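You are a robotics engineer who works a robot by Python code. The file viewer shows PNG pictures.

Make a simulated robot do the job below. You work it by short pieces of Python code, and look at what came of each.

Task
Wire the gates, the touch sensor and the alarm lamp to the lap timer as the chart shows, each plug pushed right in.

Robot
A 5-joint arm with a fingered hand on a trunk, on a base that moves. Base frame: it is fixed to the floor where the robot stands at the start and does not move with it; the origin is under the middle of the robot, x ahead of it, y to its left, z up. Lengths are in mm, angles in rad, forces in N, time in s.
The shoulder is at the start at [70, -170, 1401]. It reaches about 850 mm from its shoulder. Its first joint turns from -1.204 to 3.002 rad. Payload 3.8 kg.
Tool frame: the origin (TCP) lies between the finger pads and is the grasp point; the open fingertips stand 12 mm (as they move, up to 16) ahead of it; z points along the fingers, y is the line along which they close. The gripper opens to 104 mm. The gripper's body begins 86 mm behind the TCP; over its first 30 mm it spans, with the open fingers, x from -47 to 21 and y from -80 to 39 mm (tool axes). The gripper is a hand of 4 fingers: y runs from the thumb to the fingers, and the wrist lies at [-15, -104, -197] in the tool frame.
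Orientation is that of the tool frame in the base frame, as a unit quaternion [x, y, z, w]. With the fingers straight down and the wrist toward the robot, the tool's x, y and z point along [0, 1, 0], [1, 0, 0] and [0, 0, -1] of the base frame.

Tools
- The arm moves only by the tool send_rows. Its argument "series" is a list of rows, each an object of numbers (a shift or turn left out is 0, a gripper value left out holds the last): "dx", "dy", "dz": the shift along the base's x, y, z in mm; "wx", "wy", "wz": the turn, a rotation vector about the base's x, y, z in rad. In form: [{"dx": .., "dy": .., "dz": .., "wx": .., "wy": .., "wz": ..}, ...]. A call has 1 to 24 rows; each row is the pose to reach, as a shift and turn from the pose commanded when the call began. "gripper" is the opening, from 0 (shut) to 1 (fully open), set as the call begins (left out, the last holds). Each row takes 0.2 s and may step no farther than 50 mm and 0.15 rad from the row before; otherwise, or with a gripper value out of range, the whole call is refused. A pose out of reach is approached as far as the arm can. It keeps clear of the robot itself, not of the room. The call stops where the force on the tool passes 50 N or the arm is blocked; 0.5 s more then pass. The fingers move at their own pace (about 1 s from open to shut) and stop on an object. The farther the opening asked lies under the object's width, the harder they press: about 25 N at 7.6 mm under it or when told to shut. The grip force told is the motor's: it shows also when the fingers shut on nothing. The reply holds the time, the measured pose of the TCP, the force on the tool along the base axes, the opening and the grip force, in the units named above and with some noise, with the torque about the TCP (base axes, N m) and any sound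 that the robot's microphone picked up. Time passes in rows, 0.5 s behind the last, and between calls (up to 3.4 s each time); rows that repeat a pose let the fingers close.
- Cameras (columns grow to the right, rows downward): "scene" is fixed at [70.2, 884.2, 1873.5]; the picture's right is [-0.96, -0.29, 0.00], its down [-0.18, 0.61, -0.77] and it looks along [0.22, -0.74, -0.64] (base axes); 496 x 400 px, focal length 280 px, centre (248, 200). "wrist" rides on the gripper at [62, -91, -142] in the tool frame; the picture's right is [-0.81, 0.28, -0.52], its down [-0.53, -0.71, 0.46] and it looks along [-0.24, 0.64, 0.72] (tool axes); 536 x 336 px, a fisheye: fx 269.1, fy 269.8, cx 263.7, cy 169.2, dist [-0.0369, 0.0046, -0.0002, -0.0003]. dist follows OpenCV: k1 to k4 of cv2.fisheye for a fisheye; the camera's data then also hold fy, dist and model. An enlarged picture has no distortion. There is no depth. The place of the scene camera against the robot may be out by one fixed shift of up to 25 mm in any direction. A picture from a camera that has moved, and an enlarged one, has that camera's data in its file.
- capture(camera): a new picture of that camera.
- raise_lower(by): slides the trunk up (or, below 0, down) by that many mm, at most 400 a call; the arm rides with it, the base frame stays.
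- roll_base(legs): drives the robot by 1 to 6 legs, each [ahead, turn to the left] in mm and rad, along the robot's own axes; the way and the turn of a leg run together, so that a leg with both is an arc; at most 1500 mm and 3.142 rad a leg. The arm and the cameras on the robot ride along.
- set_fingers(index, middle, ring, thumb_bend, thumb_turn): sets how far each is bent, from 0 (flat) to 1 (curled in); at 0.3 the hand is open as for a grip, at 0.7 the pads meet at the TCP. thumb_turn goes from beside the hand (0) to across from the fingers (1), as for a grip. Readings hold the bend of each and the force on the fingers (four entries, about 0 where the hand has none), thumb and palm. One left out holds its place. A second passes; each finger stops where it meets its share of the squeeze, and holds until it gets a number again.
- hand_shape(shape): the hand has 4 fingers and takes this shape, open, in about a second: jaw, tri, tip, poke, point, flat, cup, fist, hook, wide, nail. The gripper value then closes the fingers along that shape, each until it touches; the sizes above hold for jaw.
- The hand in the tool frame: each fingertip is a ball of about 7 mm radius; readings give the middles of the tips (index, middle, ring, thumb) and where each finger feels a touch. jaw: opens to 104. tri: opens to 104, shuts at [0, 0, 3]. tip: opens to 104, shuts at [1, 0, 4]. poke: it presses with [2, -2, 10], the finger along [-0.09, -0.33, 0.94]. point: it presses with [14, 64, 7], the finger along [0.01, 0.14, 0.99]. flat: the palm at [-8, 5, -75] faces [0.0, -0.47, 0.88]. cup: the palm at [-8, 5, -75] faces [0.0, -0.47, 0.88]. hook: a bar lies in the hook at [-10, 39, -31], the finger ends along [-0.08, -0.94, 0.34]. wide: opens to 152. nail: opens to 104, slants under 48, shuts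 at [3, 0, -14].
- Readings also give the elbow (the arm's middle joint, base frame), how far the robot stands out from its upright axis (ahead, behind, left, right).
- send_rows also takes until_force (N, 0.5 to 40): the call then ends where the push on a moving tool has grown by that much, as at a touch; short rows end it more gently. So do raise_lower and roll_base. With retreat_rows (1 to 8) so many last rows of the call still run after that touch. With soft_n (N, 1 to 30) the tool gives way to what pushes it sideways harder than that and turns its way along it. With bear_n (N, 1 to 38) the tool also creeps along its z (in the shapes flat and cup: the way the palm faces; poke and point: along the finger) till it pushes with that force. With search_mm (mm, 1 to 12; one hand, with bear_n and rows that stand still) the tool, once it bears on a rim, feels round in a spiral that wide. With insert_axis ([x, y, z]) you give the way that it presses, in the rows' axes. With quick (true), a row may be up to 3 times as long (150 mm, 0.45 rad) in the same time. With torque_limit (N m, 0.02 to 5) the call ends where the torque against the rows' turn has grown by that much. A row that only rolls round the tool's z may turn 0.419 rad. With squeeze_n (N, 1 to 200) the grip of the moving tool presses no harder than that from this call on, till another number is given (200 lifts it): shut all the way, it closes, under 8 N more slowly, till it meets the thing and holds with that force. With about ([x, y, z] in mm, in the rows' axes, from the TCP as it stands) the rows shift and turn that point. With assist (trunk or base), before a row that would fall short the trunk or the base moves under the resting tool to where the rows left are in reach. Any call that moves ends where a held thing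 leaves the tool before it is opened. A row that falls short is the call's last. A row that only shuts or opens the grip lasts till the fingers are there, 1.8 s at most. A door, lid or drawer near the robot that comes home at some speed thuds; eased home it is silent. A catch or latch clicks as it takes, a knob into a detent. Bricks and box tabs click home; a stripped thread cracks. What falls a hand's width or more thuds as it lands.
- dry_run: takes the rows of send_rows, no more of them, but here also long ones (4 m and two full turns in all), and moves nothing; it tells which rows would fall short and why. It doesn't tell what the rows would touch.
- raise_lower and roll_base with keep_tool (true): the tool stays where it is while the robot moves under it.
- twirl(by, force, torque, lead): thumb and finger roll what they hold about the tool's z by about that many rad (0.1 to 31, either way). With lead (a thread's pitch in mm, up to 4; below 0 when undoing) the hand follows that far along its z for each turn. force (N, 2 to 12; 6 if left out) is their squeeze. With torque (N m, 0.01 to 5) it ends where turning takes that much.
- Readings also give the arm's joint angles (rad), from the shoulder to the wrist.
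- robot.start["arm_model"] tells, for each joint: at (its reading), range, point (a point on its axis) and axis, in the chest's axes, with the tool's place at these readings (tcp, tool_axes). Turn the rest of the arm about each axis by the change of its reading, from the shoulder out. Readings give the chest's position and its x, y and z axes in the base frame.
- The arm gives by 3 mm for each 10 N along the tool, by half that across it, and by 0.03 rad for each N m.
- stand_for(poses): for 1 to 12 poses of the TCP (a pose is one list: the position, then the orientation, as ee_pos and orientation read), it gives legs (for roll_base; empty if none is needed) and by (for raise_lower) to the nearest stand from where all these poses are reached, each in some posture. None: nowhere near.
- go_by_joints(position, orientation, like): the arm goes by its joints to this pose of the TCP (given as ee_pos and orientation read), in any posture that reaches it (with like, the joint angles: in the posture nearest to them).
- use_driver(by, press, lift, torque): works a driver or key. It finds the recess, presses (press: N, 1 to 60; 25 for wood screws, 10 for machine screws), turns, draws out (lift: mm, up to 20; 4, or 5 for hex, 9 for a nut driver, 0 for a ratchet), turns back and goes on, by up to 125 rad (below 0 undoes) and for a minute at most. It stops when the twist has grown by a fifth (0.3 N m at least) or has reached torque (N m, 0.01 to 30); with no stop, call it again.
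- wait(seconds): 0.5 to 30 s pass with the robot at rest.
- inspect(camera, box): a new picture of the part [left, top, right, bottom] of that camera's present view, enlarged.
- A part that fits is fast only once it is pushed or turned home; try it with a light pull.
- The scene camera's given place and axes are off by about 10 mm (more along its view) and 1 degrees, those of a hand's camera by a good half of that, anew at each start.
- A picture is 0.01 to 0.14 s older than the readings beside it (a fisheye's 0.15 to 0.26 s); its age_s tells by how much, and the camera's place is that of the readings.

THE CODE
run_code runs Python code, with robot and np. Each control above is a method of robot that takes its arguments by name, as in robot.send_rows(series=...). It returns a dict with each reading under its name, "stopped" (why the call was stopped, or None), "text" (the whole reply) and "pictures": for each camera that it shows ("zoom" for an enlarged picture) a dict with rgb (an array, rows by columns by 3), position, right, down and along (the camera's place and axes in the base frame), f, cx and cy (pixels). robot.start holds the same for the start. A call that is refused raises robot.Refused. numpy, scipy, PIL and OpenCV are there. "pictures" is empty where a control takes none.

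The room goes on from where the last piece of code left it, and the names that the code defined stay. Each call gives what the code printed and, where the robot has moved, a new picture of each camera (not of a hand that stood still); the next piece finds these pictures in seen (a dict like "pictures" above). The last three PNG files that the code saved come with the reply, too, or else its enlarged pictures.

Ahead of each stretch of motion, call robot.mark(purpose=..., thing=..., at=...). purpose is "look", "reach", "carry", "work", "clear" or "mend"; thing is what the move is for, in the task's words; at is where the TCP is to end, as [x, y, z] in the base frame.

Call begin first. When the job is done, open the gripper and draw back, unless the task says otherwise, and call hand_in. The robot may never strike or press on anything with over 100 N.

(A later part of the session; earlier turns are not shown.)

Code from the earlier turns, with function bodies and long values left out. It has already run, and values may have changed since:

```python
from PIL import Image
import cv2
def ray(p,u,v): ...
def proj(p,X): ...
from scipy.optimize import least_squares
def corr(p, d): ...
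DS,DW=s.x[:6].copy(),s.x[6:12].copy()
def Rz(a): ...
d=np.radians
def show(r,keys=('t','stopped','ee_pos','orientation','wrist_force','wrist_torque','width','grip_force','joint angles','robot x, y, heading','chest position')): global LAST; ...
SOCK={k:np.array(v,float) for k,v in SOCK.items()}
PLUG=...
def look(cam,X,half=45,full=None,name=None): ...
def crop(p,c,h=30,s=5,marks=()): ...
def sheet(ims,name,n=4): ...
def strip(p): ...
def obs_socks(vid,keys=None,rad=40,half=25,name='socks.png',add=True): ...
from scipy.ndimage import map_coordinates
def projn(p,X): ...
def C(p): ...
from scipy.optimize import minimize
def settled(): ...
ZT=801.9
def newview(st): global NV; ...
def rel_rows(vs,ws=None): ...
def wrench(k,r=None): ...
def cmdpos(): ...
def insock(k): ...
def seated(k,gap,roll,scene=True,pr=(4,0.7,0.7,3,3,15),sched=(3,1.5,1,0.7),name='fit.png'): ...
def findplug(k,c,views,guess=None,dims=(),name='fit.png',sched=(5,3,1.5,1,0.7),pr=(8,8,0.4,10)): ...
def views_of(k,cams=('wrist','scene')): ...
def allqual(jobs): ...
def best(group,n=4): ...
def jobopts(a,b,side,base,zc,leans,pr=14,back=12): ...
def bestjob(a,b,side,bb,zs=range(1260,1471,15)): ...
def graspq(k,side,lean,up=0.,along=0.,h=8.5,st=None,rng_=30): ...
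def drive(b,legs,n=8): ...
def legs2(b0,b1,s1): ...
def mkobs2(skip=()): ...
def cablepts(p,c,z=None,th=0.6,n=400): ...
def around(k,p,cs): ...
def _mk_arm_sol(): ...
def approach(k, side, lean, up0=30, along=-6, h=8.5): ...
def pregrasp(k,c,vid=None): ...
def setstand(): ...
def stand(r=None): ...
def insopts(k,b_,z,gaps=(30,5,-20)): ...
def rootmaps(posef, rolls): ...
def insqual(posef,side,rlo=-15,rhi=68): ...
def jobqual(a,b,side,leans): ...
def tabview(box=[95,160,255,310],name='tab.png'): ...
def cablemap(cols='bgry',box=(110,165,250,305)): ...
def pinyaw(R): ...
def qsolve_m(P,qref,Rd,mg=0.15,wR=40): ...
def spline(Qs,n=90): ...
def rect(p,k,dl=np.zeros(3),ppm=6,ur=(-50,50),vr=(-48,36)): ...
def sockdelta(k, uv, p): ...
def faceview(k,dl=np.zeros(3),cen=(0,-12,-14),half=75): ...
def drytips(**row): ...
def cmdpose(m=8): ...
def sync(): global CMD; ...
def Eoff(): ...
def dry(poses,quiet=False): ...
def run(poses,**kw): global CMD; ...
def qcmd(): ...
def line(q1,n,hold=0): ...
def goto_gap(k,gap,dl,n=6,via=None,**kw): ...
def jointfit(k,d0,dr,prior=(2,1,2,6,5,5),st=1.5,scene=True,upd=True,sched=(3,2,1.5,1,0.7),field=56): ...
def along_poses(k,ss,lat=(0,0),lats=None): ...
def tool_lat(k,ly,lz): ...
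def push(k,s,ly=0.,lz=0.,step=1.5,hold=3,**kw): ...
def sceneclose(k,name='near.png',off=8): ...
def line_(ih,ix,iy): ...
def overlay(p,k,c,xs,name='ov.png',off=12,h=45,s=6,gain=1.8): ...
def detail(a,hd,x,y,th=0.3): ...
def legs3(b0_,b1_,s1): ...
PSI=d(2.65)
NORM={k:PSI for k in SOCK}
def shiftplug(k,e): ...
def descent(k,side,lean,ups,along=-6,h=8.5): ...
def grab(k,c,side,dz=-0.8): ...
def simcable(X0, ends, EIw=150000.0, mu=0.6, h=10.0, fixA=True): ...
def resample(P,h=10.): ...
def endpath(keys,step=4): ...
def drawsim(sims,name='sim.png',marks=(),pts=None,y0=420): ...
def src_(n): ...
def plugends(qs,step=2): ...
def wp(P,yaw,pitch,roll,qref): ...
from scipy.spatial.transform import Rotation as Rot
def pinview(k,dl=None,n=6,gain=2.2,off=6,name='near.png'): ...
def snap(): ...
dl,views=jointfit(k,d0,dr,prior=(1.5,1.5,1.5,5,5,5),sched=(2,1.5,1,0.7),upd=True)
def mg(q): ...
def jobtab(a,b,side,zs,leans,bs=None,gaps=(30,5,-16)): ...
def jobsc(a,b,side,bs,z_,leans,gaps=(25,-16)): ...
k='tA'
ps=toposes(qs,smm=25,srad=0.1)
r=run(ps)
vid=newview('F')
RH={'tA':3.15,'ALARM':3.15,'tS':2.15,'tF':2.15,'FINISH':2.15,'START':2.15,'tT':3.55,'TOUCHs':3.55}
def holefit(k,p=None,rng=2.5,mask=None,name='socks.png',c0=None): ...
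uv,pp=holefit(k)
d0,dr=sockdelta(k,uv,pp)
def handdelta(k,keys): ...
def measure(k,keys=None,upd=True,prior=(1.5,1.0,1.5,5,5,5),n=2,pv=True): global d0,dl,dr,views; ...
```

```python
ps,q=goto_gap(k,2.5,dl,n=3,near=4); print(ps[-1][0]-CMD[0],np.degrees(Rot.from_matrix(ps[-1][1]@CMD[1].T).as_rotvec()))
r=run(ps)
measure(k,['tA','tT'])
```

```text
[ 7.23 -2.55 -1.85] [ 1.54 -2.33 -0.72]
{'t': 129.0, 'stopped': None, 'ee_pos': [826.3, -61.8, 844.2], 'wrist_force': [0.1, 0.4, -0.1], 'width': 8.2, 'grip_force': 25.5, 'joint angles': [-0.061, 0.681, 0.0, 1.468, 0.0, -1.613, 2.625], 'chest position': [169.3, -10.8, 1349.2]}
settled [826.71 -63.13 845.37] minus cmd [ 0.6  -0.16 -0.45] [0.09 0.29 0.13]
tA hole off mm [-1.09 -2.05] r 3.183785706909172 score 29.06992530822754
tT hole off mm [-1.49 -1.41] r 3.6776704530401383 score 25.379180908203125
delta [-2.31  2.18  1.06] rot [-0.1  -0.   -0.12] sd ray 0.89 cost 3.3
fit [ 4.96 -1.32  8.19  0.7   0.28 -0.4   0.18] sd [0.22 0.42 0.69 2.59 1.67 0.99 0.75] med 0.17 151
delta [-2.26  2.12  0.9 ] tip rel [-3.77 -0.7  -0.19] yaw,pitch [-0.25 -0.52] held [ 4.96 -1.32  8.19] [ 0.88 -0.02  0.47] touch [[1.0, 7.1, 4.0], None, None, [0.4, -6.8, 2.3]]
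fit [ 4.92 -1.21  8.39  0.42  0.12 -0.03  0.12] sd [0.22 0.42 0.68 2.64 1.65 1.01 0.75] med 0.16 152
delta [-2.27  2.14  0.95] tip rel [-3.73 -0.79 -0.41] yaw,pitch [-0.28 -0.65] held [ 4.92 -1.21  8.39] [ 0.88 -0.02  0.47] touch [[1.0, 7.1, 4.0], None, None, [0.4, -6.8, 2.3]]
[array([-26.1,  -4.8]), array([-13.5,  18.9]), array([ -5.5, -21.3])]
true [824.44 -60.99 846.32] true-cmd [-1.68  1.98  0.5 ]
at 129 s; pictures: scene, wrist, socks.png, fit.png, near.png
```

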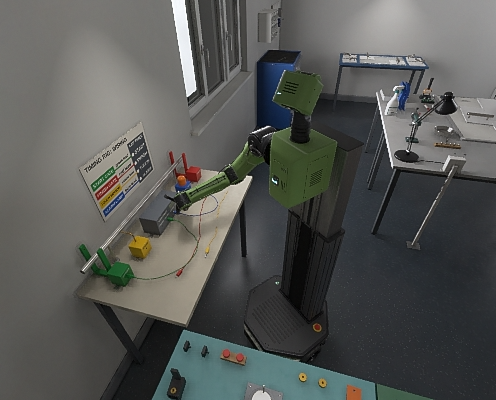

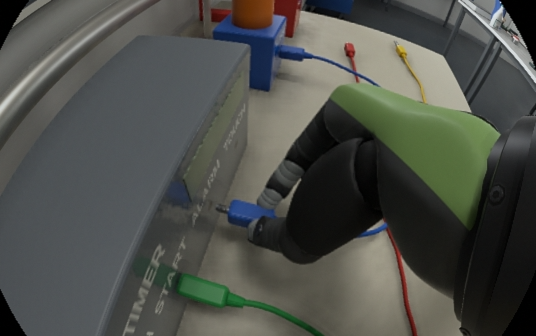

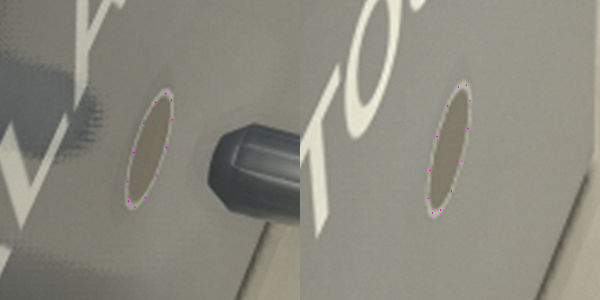

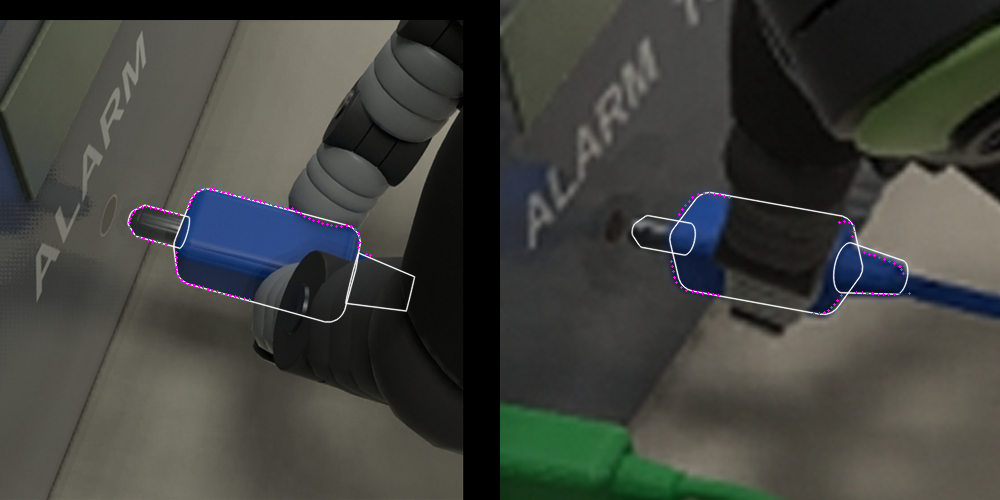

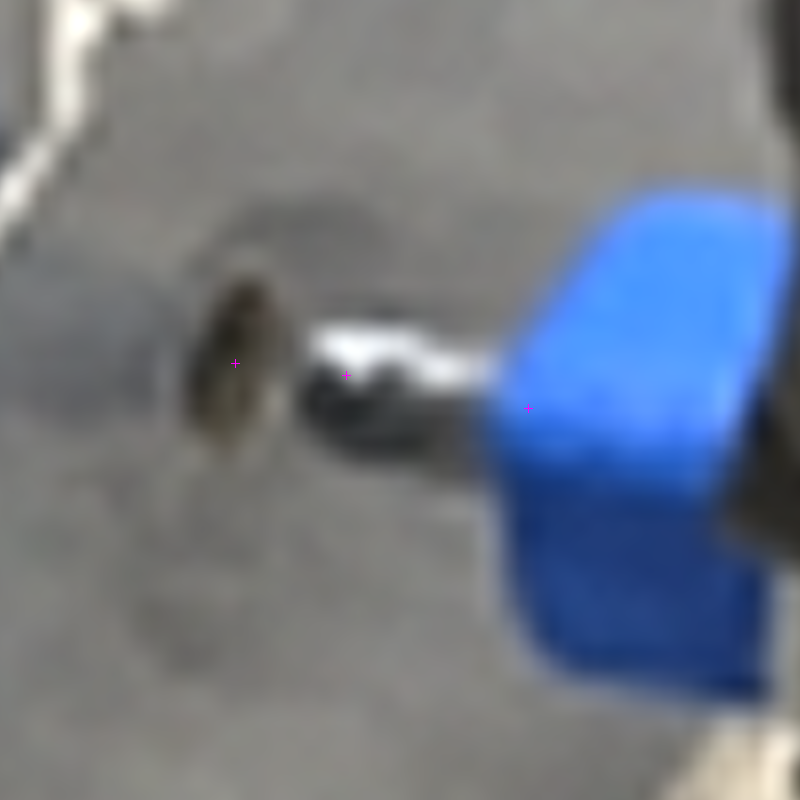

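```python
r=robot.wait(seconds=0.5); show(r)
measure(k,['tA','tT'])
```

```text
{'t': 129.5, 'stopped': None, 'ee_pos': [826.2, -61.5, 844.2], 'orientation': [0.97, 0.0, 0.237, -0.046], 'wrist_force': [0.4, 0.2, -0.4], 'wrist_torque': [-0.01, 0.02, -0.03], 'width': 8.2, 'grip_force': 25.2, 'joint angles': [-0.061, 0.681, 0.0, 1.468, 0.0, -1.613, 2.627], 'robot x, y, heading': [169.2, -8.0, 0.927], 'chest position': [169.4, -10.7, 1349.2]}
tA hole off mm [ 0.4  -1.53] r 3.1935472520138224 score 25.80320167541504
tT hole off mm [ 0.05 -1.45] r 3.724960604277959 score 26.3945369720459
delta [-0.24  1.58 -0.25] rot [ 0.04  0.   -0.23] sd ray 0.88 cost 1.4
fit [ 4.72 -0.92  8.73  0.31 -0.6   0.56  0.01] sd [0.21 0.41 0.68 2.65 1.61 0.98 0.74] med 0.12 149
delta [-0.24  1.57 -0.26] tip rel [-1.76 -1.22 -1.79] yaw,pitch [ 0.25 -0.03] held [ 4.72 -0.92  8.73] [ 0.89 -0.03  0.46] touch [[0.7, 6.8, 3.7], None, None, [0.1, -7.2, 1.8]]
fit [ 4.68 -0.82  8.88  0.34 -0.19  0.12 -0.09] sd [0.21 0.41 0.67 2.69 1.63 1.01 0.74] med 0.12 150
delta [-0.27  1.61 -0.17] tip rel [-1.76 -1.22 -1.78] yaw,pitch [0.36 0.17] held [ 4.68 -0.82  8.88] [ 0.89 -0.03  0.46] touch [[0.7, 6.8, 3.7], None, None, [0.1, -7.2, 1.8]]
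[array([-26.1,  -4.8]), array([-13.5,  18.9]), array([ -5.5, -21.3])]
true [826.42 -61.27 845.18] true-cmd [ 0.31  1.7  -0.64]
at 130 s; pictures: scene, wrist, socks.png, fit.png, near.png
```

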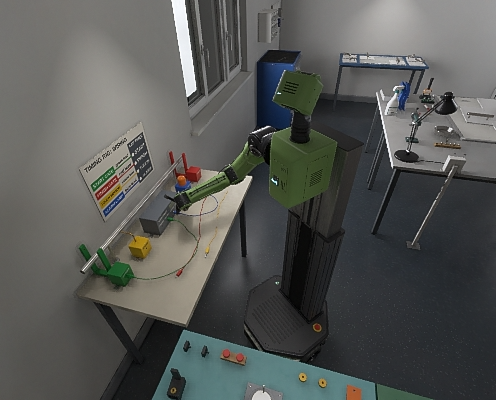

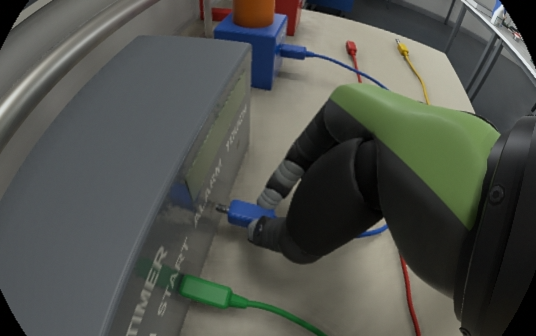

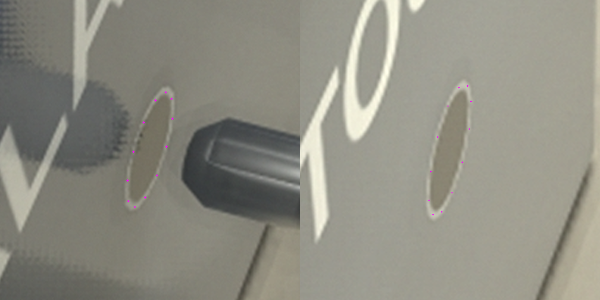

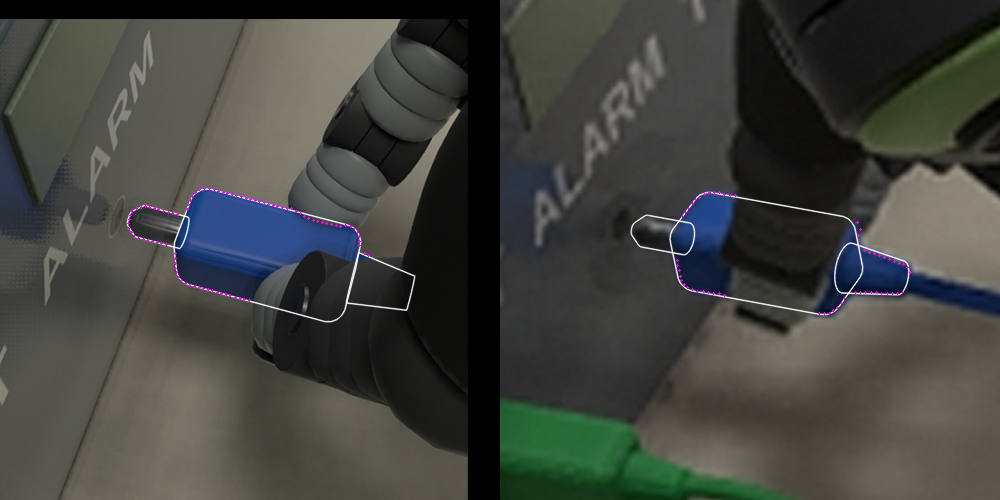

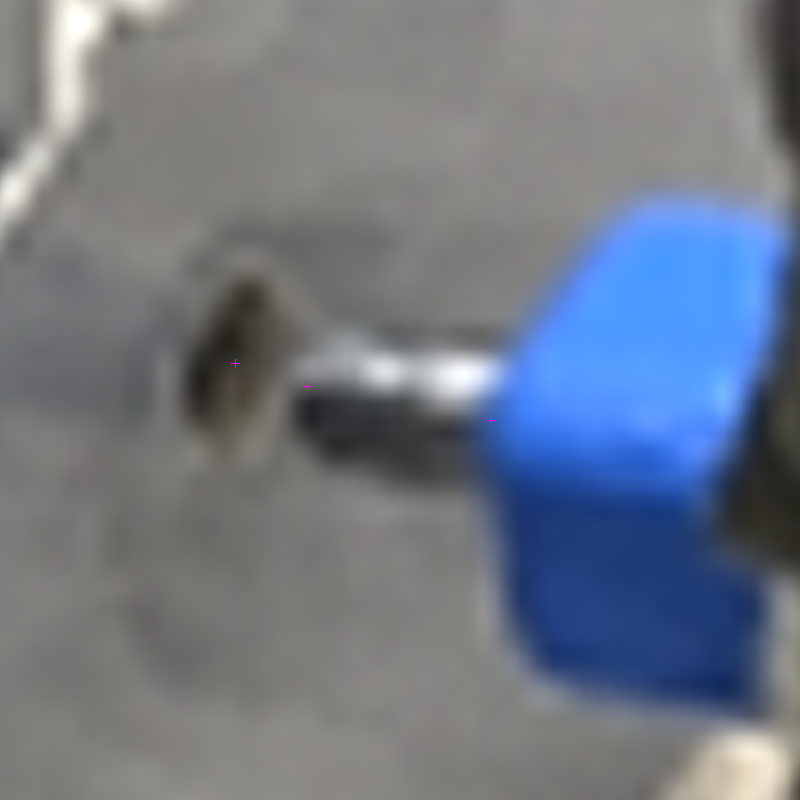

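```python
robot.mark(purpose='work',thing='push the blue plug into the timer ALARM socket',at=(CMD[0]+Rz(PSI)[:,0]*11.5).round().tolist())
ss=[0.1,0.5,1.3,2.3,3.4,4.6,6,7.5]; ps=along_poses(k,ss,lats=[np.array([1.2,1.6])*(0.8 if i==0 else 1) for i in range(len(ss))])
r=run(ps+[ps[-1]]*3,until_force=4); wrench(k)
measure(k,['tA','tT'])
```

```text
{'t': 132.1, 'stopped': "stopped in row 10: the force on the tool changed by as much as was asked; the commanded pose now lies on the row's line, as far along as the tool got", 'ee_pos': [830.4, -61.1, 847.5], 'wrist_force': [-1.7, -0.1, -0.6], 'width': 8.2, 'grip_force': 24.7, 'joint angles': [-0.047, 0.684, 0.0, 1.454, 0.0, -1.609, 2.616], 'chest position': [169.0, -10.6, 1349.2]}
SHORT/STOP
settled [831.65 -61.32 846.88] minus cmd [-0.26  0.87 -0.11] [0. 0. 0.]
force on plug (n,ytool,ztool) [ 1.7  -0.08 -0.6 ] moment at pin Nmm [ 19. -42. -20.] tips [1.0, 9.1, 4.6] [-0.9, -12.0, 2.2] ff 22.8 23.1
tA hole off mm [ 0.03 -0.2 ] r 3.3343173126760064 score 19.045310974121094
tT hole off mm [-0.48 -0.01] r 3.704312645641916 score 22.979524612426758
delta [-0.34  0.61  0.95] rot [ 0.02  0.   -0.32] sd ray 0.88 cost 1.8
fit [ 4.23 -0.91  9.06  0.33  0.95  1.79 -0.01] sd [0.22 0.41 0.67 2.77 1.82 1.12 0.74] med 0.12 146
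delta [-0.34  0.61  0.95] tip rel [2.83 0.06 0.2 ] yaw,pitch [ 2.26 -0.61] held [ 4.23 -0.91  9.06] [ 0.88 -0.06  0.48] touch [[0.8, 6.6, 4.8], None, None, [0.3, -7.1, 2.0]]
fit [ 4.21 -0.87  9.13  0.07  0.03  0.01 -0.04] sd [0.22 0.4  0.67 2.77 1.81 1.12 0.74] med 0.11 146
delta [-0.34  0.63  0.98] tip rel [2.84 0.05 0.15] yaw,pitch [ 2.27 -0.64] held [ 4.21 -0.87  9.13] [ 0.88 -0.06  0.48] touch [[0.8, 6.6, 4.8], None, None, [0.3, -7.1, 2.0]]
[array([-26.1,  -4.8]), array([-13.5,  18.9]), array([ -5.5, -21.3])]
true [831.31 -60.69 847.86] true-cmd [-0.6   1.5   0.87]
at 132 s; pictures: scene, wrist, socks.png, fit.png, near.png
```

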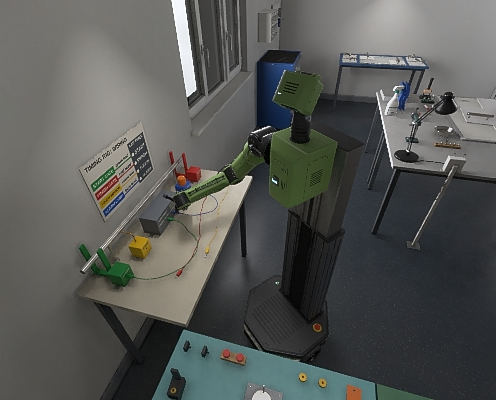

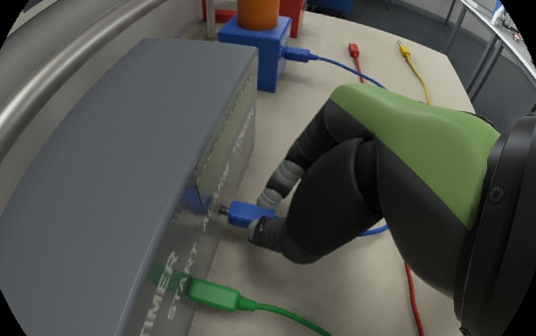

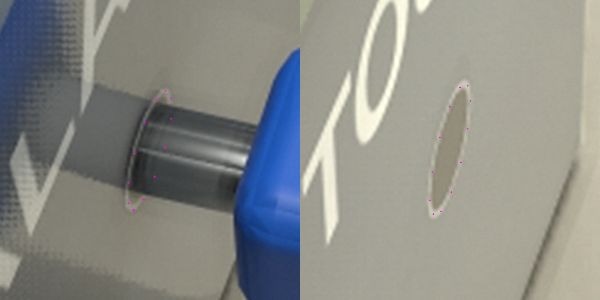

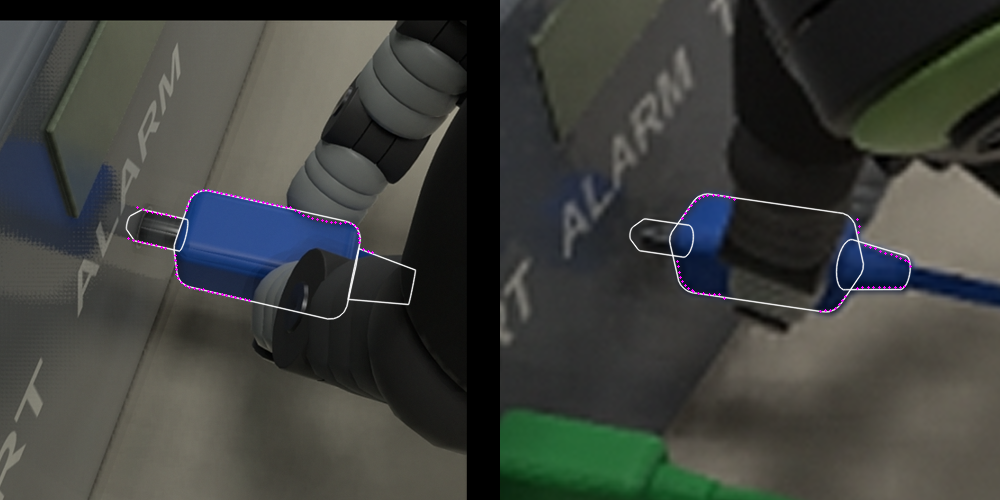

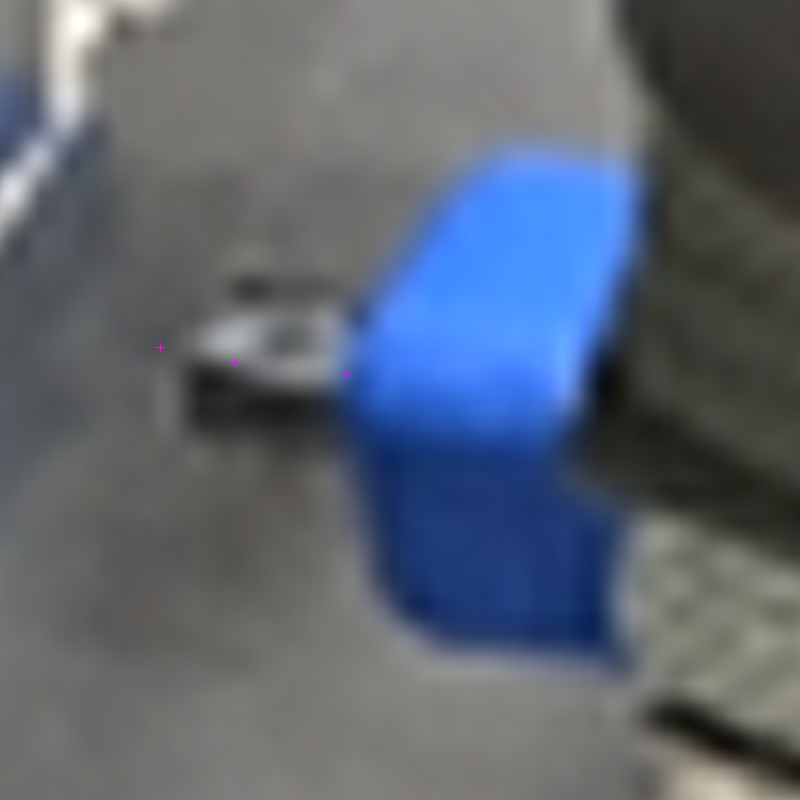

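```python
r=push(k,6,ly=-1.0,lz=0.5,step=1.3,hold=3)
measure(k,['tA','tT'],pv=False,n=1)
```

```text
{'t': 133.8, 'stopped': None, 'ee_pos': [833.7, -61.7, 846.1], 'wrist_force': [-9.6, -2.4, 1.2], 'width': 8.0, 'grip_force': 24.9, 'joint angles': [-0.028, 0.681, 0.0, 1.428, 0.0, -1.602, 2.604], 'chest position': [165.9, -9.4, 1348.6]}
settled [834.81 -61.99 846.59] minus cmd [-3.05 -1.11  0.01] [-0.18  0.3  -0.07]
force on plug (n,ytool,ztool) [ 9.7  -1.84  1.36] moment at pin Nmm [  4.  12. -11.] tips [1.0, 11.3, 3.5] [-0.9, -11.3, 2.1] ff 23.8 23.1
mean force: [-9.77, -1.7, 1.0]
tA hole off mm [ 0.49 -0.82] r 3.3211471789432356 score 17.210615158081055
tT hole off mm [-0.12 -0.55] r 3.706800275637672 score 21.535812377929688
delta [-0.13  1.39  0.93] rot [ 0.01  0.   -0.38] sd ray 0.88 cost 2.8
fit [ 3.24 -0.6   8.66 -0.09 -0.68  0.69 -0.08] sd [0.21 0.4  0.67 2.78 1.72 1.07 0.74] med 0.13 156
delta [-0.14  1.42  1.  ] tip rel [ 5.08  0.01 -0.05] yaw,pitch [ 2.86 -0.23] held [ 3.24 -0.6   8.66] [ 0.88 -0.07  0.47] touch [[0.5, 7.3, 4.2], None, None, [-0.7, -6.6, 2.3]]
true [834.66 -60.57 847.59] true-cmd [-3.19  0.31  1.01]
at 134 s; pictures: scene, wrist, socks.png, fit.png, near.png
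```

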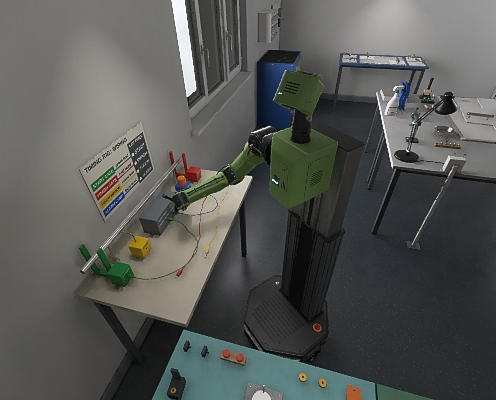

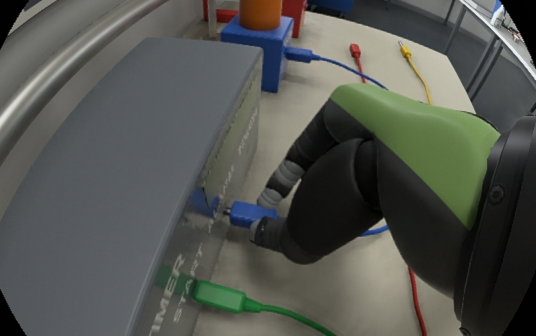

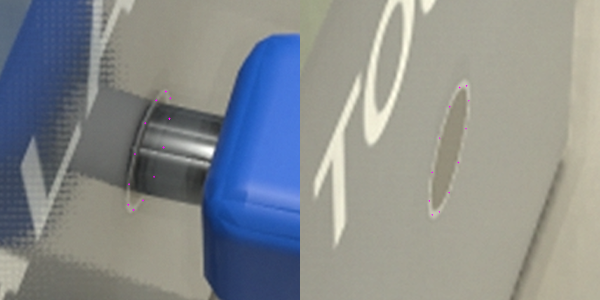

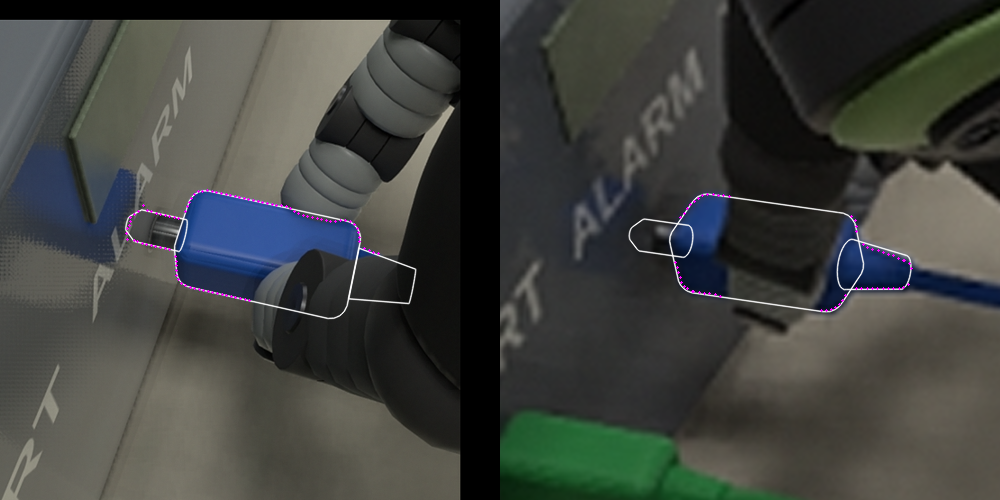

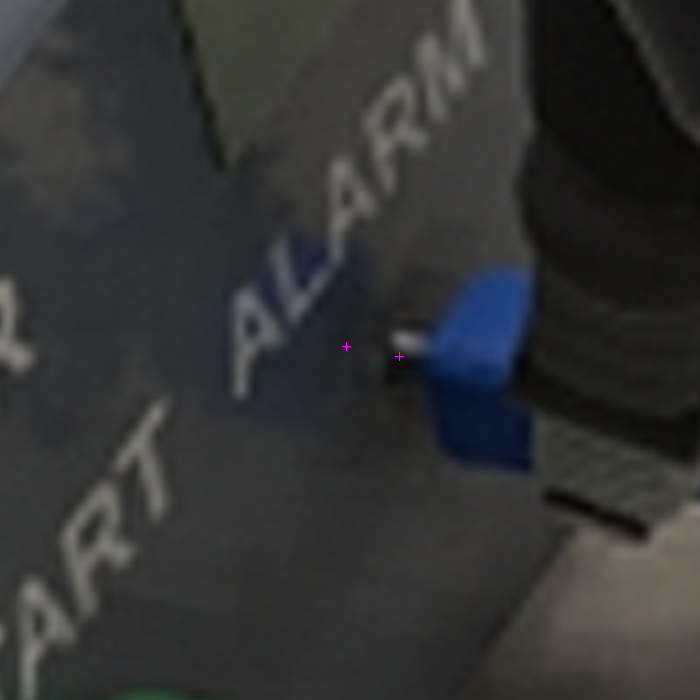

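```python
r=push(k,5.3,ly=-0.9,lz=0.2,step=1.3,hold=3)
measure(k,['tT'],pv=False,n=1)
```

```text
{'t': 135.5, 'stopped': None, 'ee_pos': [838.8, -59.9, 847.3], 'wrist_force': [-10.1, -1.6, 1.1], 'width': 8.0, 'grip_force': 25.5, 'joint angles': [-0.014, 0.681, 0.0, 1.41, 0.0, -1.595, 2.594], 'chest position': [165.9, -9.4, 1348.6]}
settled [838.94 -60.59 847.16] minus cmd [-4.16 -0.85  0.7 ] [-0.04  0.25 -0.14]
heard: snap
force on plug (n,ytool,ztool) [10.16 -1.03  1.19] moment at pin Nmm [23. 10. -8.] tips [1.0, 11.3, 3.5] [0.4, -12.0, 2.7] ff 24.0 23.3
mean force: [-10.13, -1.8, 1.06]
tT hole off mm [-0.1  -0.45] r 3.7166228190059574 score 16.72435760498047
delta [-0.2   0.29 -0.28] rot [ 0.01  0.   -0.  ] sd ray 1.94 cost 0.1
fit [ 3.67 -0.63  8.66  0.36  0.89 -2.42 -0.43] sd [0.28 0.49 0.81 2.96 1.78 1.31 1.14] med 0.14 129
delta [-0.29  0.46  0.11] tip rel [ 9.49 -0.76 -0.57] yaw,pitch [ 0.43 -1.18] held [ 3.67 -0.63  8.66] [ 0.88 -0.03  0.48] touch [[1.3, 6.8, 4.4], None, None, [-0.2, -6.9, 1.8]]
true [838.65 -60.13 847.27] true-cmd [-4.45 -0.39  0.81]
at 136 s; pictures: scene, wrist, socks.png, fit.png, near.png
```

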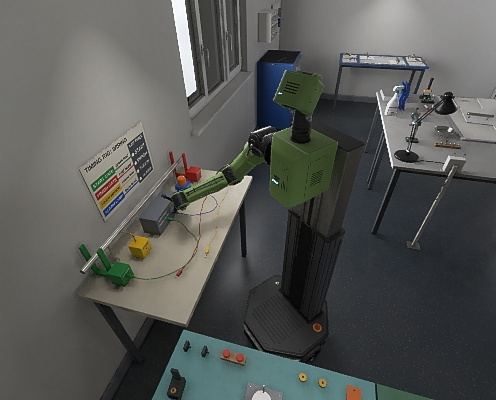

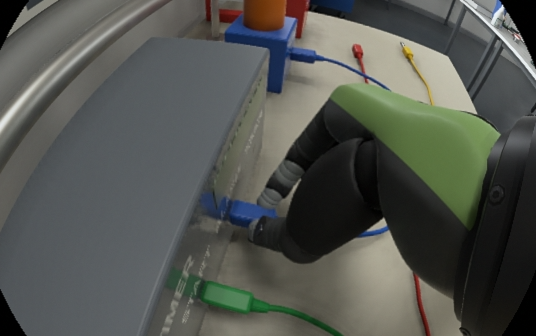

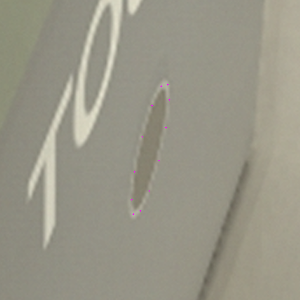

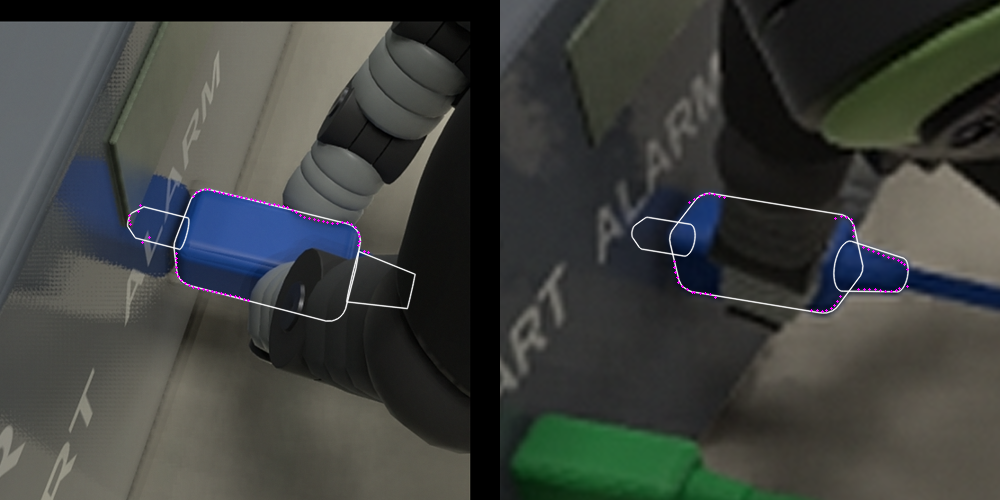

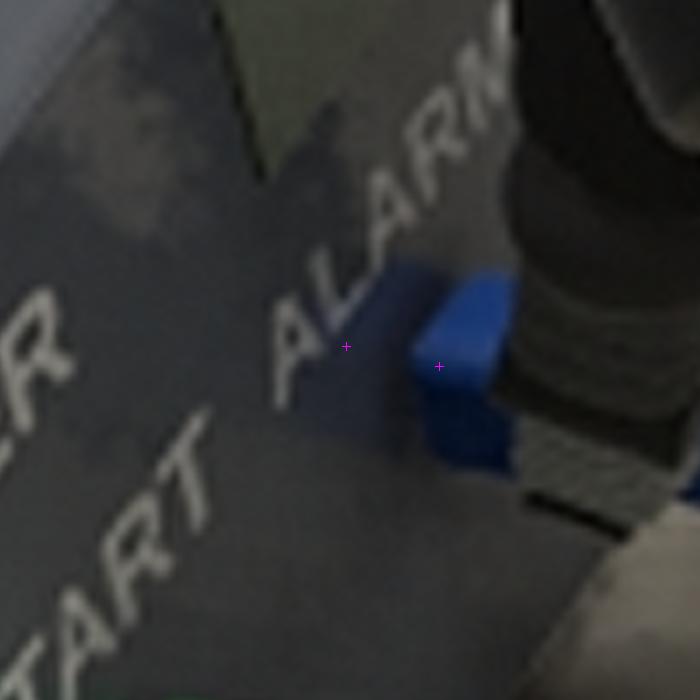

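```python
robot.mark(purpose='work',thing='light pull on the blue plug in the timer ALARM socket',at=(CMD[0]-Rz(PSI)[:,0]*7.5).round().tolist())
r=push(k,-7.5,ly=1.2,lz=-0.5,step=2.6,hold=2)
measure(k,['tT'],pv=False,n=1)
tabview(); CM=cablemap()
```

```text
{'t': 136.8, 'stopped': None, 'ee_pos': [836.6, -61.2, 847.5], 'wrist_force': [1.0, 3.2, -0.3], 'width': 7.8, 'grip_force': 24.7, 'joint angles': [-0.035, 0.686, 0.0, 1.435, 0.0, -1.599, 2.608], 'chest position': [168.1, -9.4, 1348.7]}
settled [838.31 -60.07 847.2 ] minus cmd [2.63 1.22 0.34] [ 0.09 -0.1   0.13]
force on plug (n,ytool,ztool) [-1.15  3.11 -0.58] moment at pin Nmm [ 29. -13. -25.] tips [1.0, 10.4, 3.7] [0.0, -12.3, 1.4] ff 22.9 24.7
mean force: [0.49, 2.41, -0.93]
tT hole off mm [-1.35 -0.02] r 3.7586790426183305 score 19.16532325744629
delta [-1.24 -0.43  0.01] rot [-0.    0.   -0.03] sd ray 1.94 cost 0.4
fit [ 5.1  -1.21  9.47  0.97  0.68 -1.22 -0.59] sd [0.28 0.48 0.8  3.11 1.72 1.29 1.15] med 0.15 123
delta [-1.37 -0.2   0.54] tip rel [ 9.46 -0.65 -0.24] yaw,pitch [-0.49 -1.58] held [ 5.1  -1.21  9.47] [ 0.87 -0.01  0.49] touch [[0.5, 6.2, 4.2], None, None, [1.1, -8.0, 2.2]]
true [836.94 -60.27 847.73] true-cmd [1.27 1.02 0.88]
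at 137 s; pictures: scene, wrist, near.png, tab.png, map.png
```

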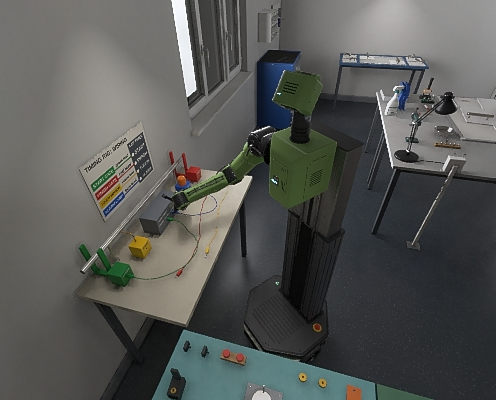

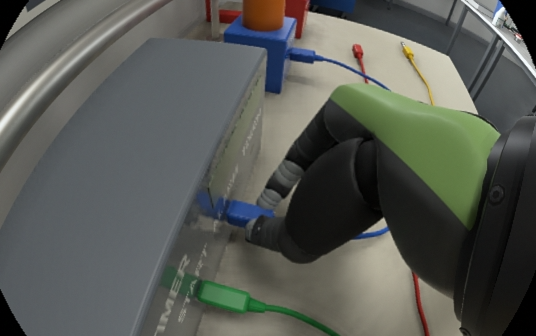

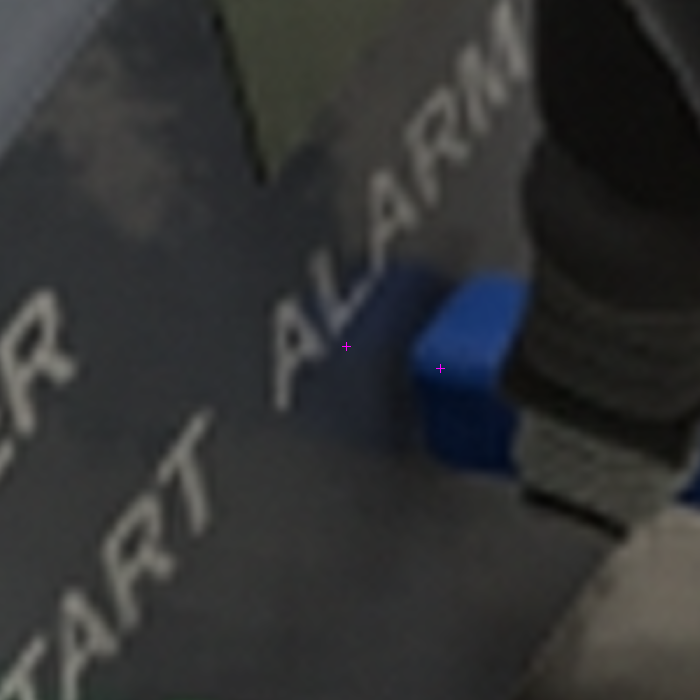

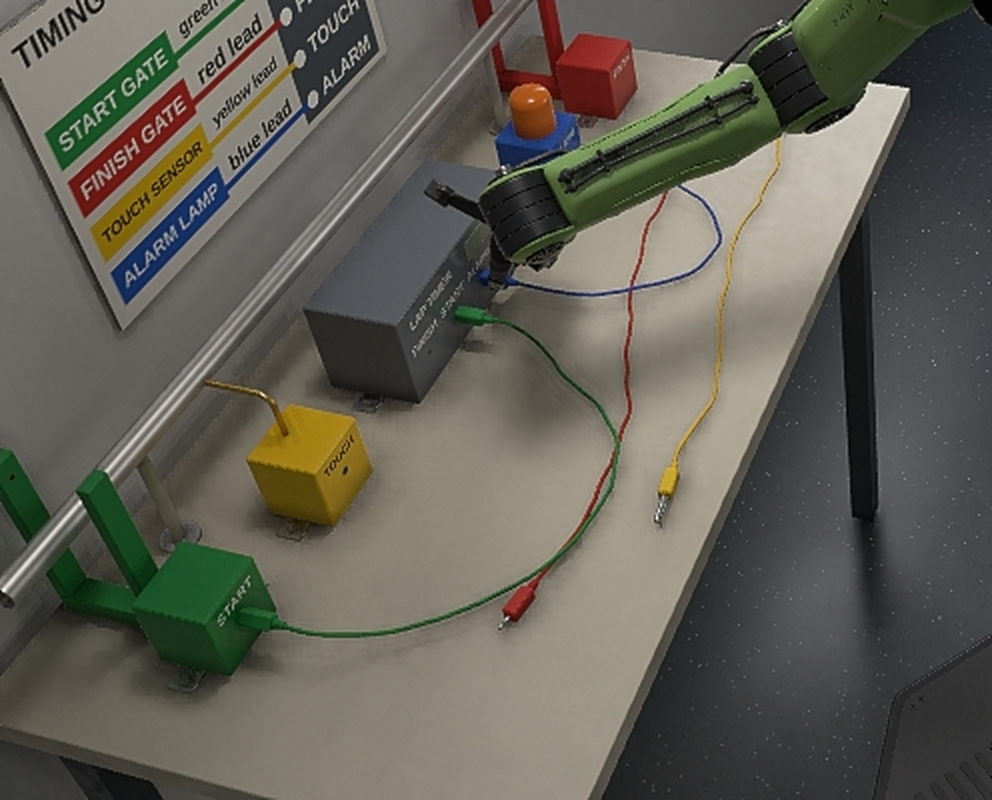

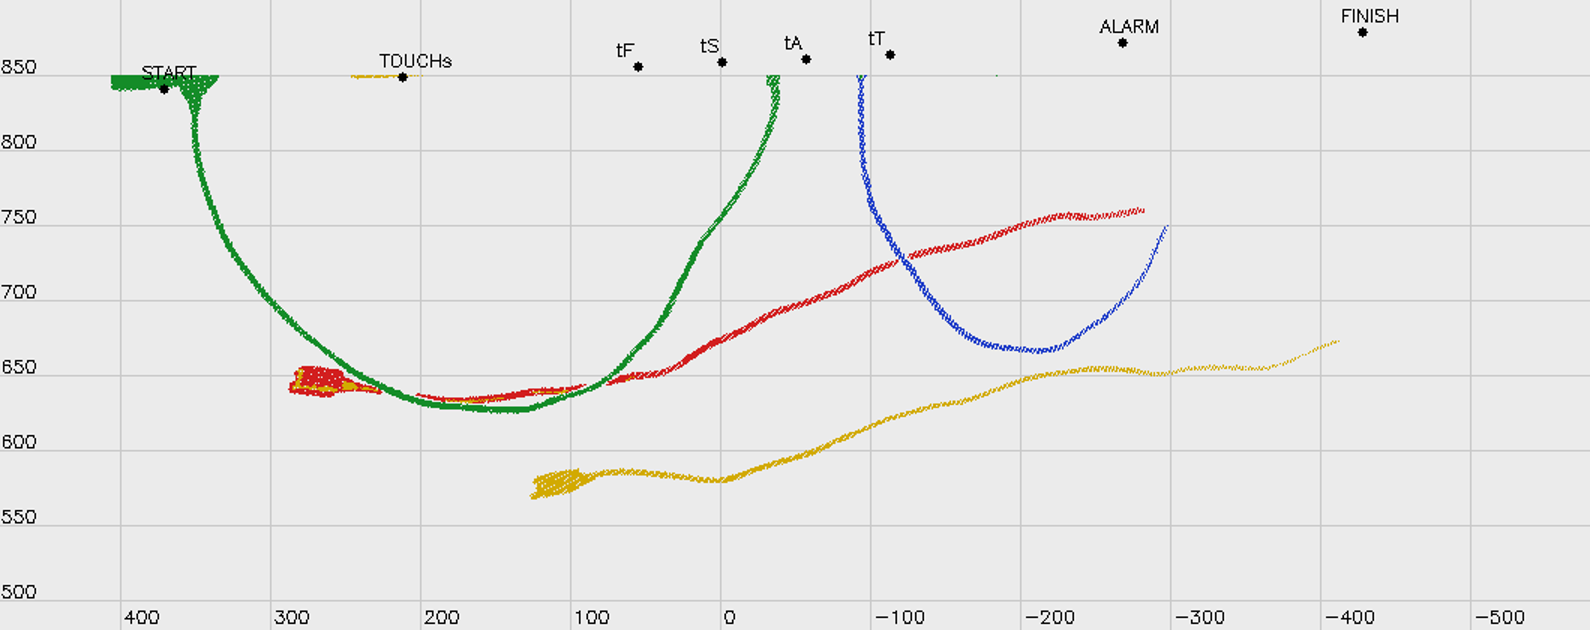

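```python
r=push(k,-2.0,ly=-0.9,lz=0.2,step=1.1,hold=2)
measure(k,['tT'],pv=False,n=1)
```

```text
{'t': 137.7, 'stopped': None, 'ee_pos': [835.4, -61.4, 847.5], 'wrist_force': [4.2, 1.2, -0.8], 'width': 7.8, 'grip_force': 24.5, 'joint angles': [-0.035, 0.684, 0.0, 1.436, 0.0, -1.6, 2.608], 'chest position': [168.5, -9.7, 1348.7]}
settled [837.73 -59.57 846.84] minus cmd [4.1  0.91 0.11] [ 0.09 -0.05  0.1 ]
force on plug (n,ytool,ztool) [-4.25  0.93 -0.89] moment at pin Nmm [34. -3. 34.] tips [1.0, 10.4, 3.7] [2.0, -11.4, 2.4] ff 22.6 24.1
mean force: [3.8, 1.4, -0.87]
tT hole off mm [-1.41  0.04] r 3.7510634829485263 score 19.083742141723633
delta [-1.28 -0.49  0.04] rot [-0.   -0.   -0.03] sd ray 1.94 cost 0.5
fit [ 5.76 -1.23  9.41  0.89 -0.17 -1.2  -0.49] sd [0.27 0.49 0.81 3.13 1.63 1.24 1.14] med 0.14 126
delta [-1.39 -0.3   0.48] tip rel [ 9.43 -0.77 -0.29] yaw,pitch [-1.71 -1.56] held [ 5.76 -1.23  9.41] [0.87 0.01 0.49] touch [[1.0, 5.8, 3.4], None, None, [2.0, -7.6, 2.5]]
true [836.35 -59.87 847.32] true-cmd [2.72 0.61 0.59]
at 138 s; pictures: scene, wrist, socks.png, fit.png, near.png
```

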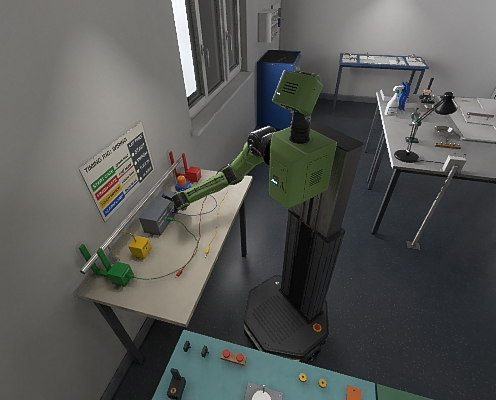

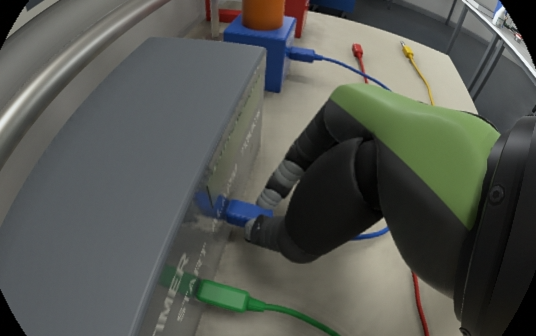

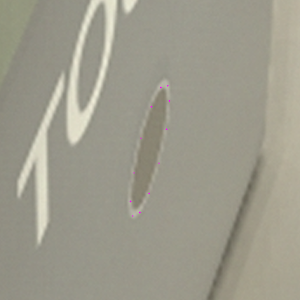

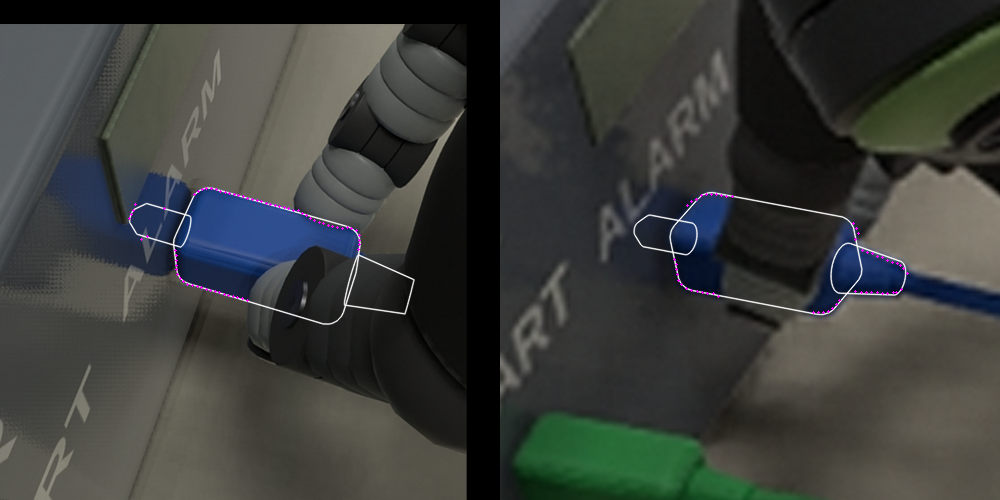

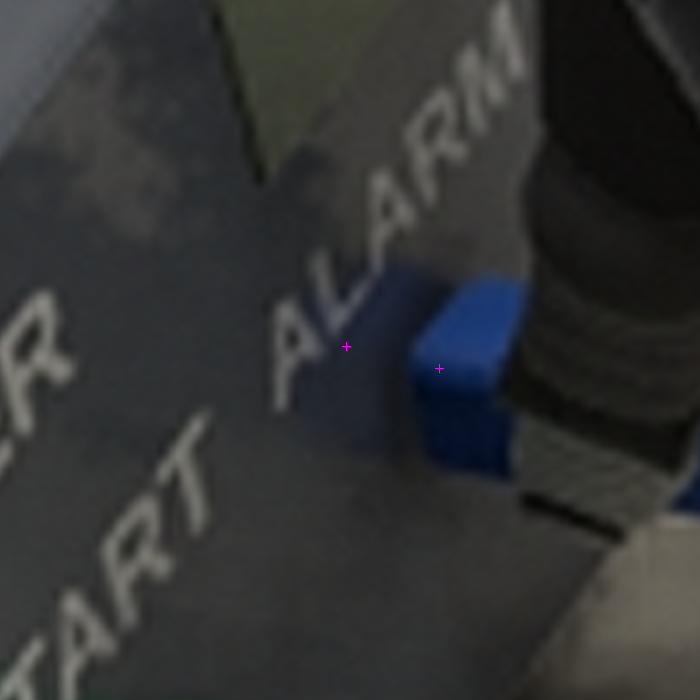

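```python
x,D=findplug('rL','r',views_of('rL',('scene',)),pr=(5,5,0.1,10),sched=(3,1.5,1,0.7),name='fit2.png')
base,zc=stand()
for z_ in (1350,1400):
  for sk in (8,12,15):
    PLUG['tmp']=(PLUG['rL'][0],PLUG['rL'][1]+sk); print(z_,sk,[tuple(float(v) for v in jobsc('tmp','tF',1,base,z_,(l,)) or ()) for l in (26,29,32)])
def centre(c,y0,y1,st=20):
    P=CM[c]; o=[]
    for y in np.arange(y0,y1,st):
        m=abs(P[:,1]-y)<4
        if m.sum()>3: o.append([np.median(P[m,0]),y,ZT+2])
    return np.array(o)
Rc=np.vstack([[[787,-412,ZT+7],[783,-385,ZT+7],[779,-365,ZT+4],[768,-320,ZT+2]],centre('r',-280,235),[[640.3,247,ZT+6],[641.5,257,ZT+7]]]); R0c=resample(Rc); print(len(R0c))
st_=[643,272,809,83,0]; pre=[812,53,843,2.7,0]; en=[841,54,842,2.7,0]
pr_={'direct':[st_,[645,270,850,80,0],[720,170,890,45,0],[785,65,860,8,0],pre,en],
 'out':[st_,[610,278,825,90,0],[585,265,870,90,0],[680,160,915,55,0],[780,70,870,12,0],pre,en],
 'inner':[st_,[660,268,850,78,0],[770,220,890,45,0],[800,110,870,15,0],pre,en],
 'high':[st_,[640,265,880,83,5],[700,150,960,60,10],[790,62,900,15,0],pre,en]}
sims=[simcable(R0c,endpath(v),E_,m_,fixA=False) for v in pr_.values() for E_,m_ in ((6e5,0.5),(1e6,0.35))]
drawsim(sims,marks=[(577,110)],pts=np.vstack([CM['g'],CM['y'],CM['b']]),y0=330)
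```

```text
fit [643.06 272.02 808.85  83.13] sd [0.21 0.39 0.1  1.03] med 0.07 115
1350 8 [(1.5, 26.0, 12.0, 18.0, 17.0, 0.37), (1.2, 29.0, 11.0, 20.0, 19.0, 0.31), (-0.5, 32.0, 9.0, 23.0, 22.0, 0.24)]
1350 12 [(4.8, 26.0, 9.0, 18.0, 17.0, 0.37), (4.8, 29.0, 7.0, 20.0, 19.0, 0.31), (3.4, 32.0, 6.0, 23.0, 22.0, 0.24)]
1350 15 [(7.5, 26.0, 6.0, 18.0, 17.0, 0.37), (7.8, 29.0, 4.0, 20.0, 19.0, 0.31), (6.8, 32.0, 2.0, 23.0, 22.0, 0.24)]
1400 8 [(0.6, 26.0, 13.0, 21.0, 20.0, 0.35), (-0.8, 29.0, 12.0, 24.0, 23.0, 0.28), (-2.5, 32.0, 10.0, 27.0, 25.0, 0.21)]
1400 12 [(3.8, 26.0, 10.0, 21.0, 20.0, 0.35), (2.7, 29.0, 8.0, 24.0, 23.0, 0.28), (1.4, 32.0, 6.0, 27.0, 25.0, 0.21)]
1400 15 [(6.5, 26.0, 7.0, 21.0, 20.0, 0.35), (5.7, 29.0, 5.0, 24.0, 23.0, 0.28), (4.7, 32.0, 3.0, 27.0, 25.0, 0.21)]
71
at 138 s; pictures: fit2.png, sim.png
```

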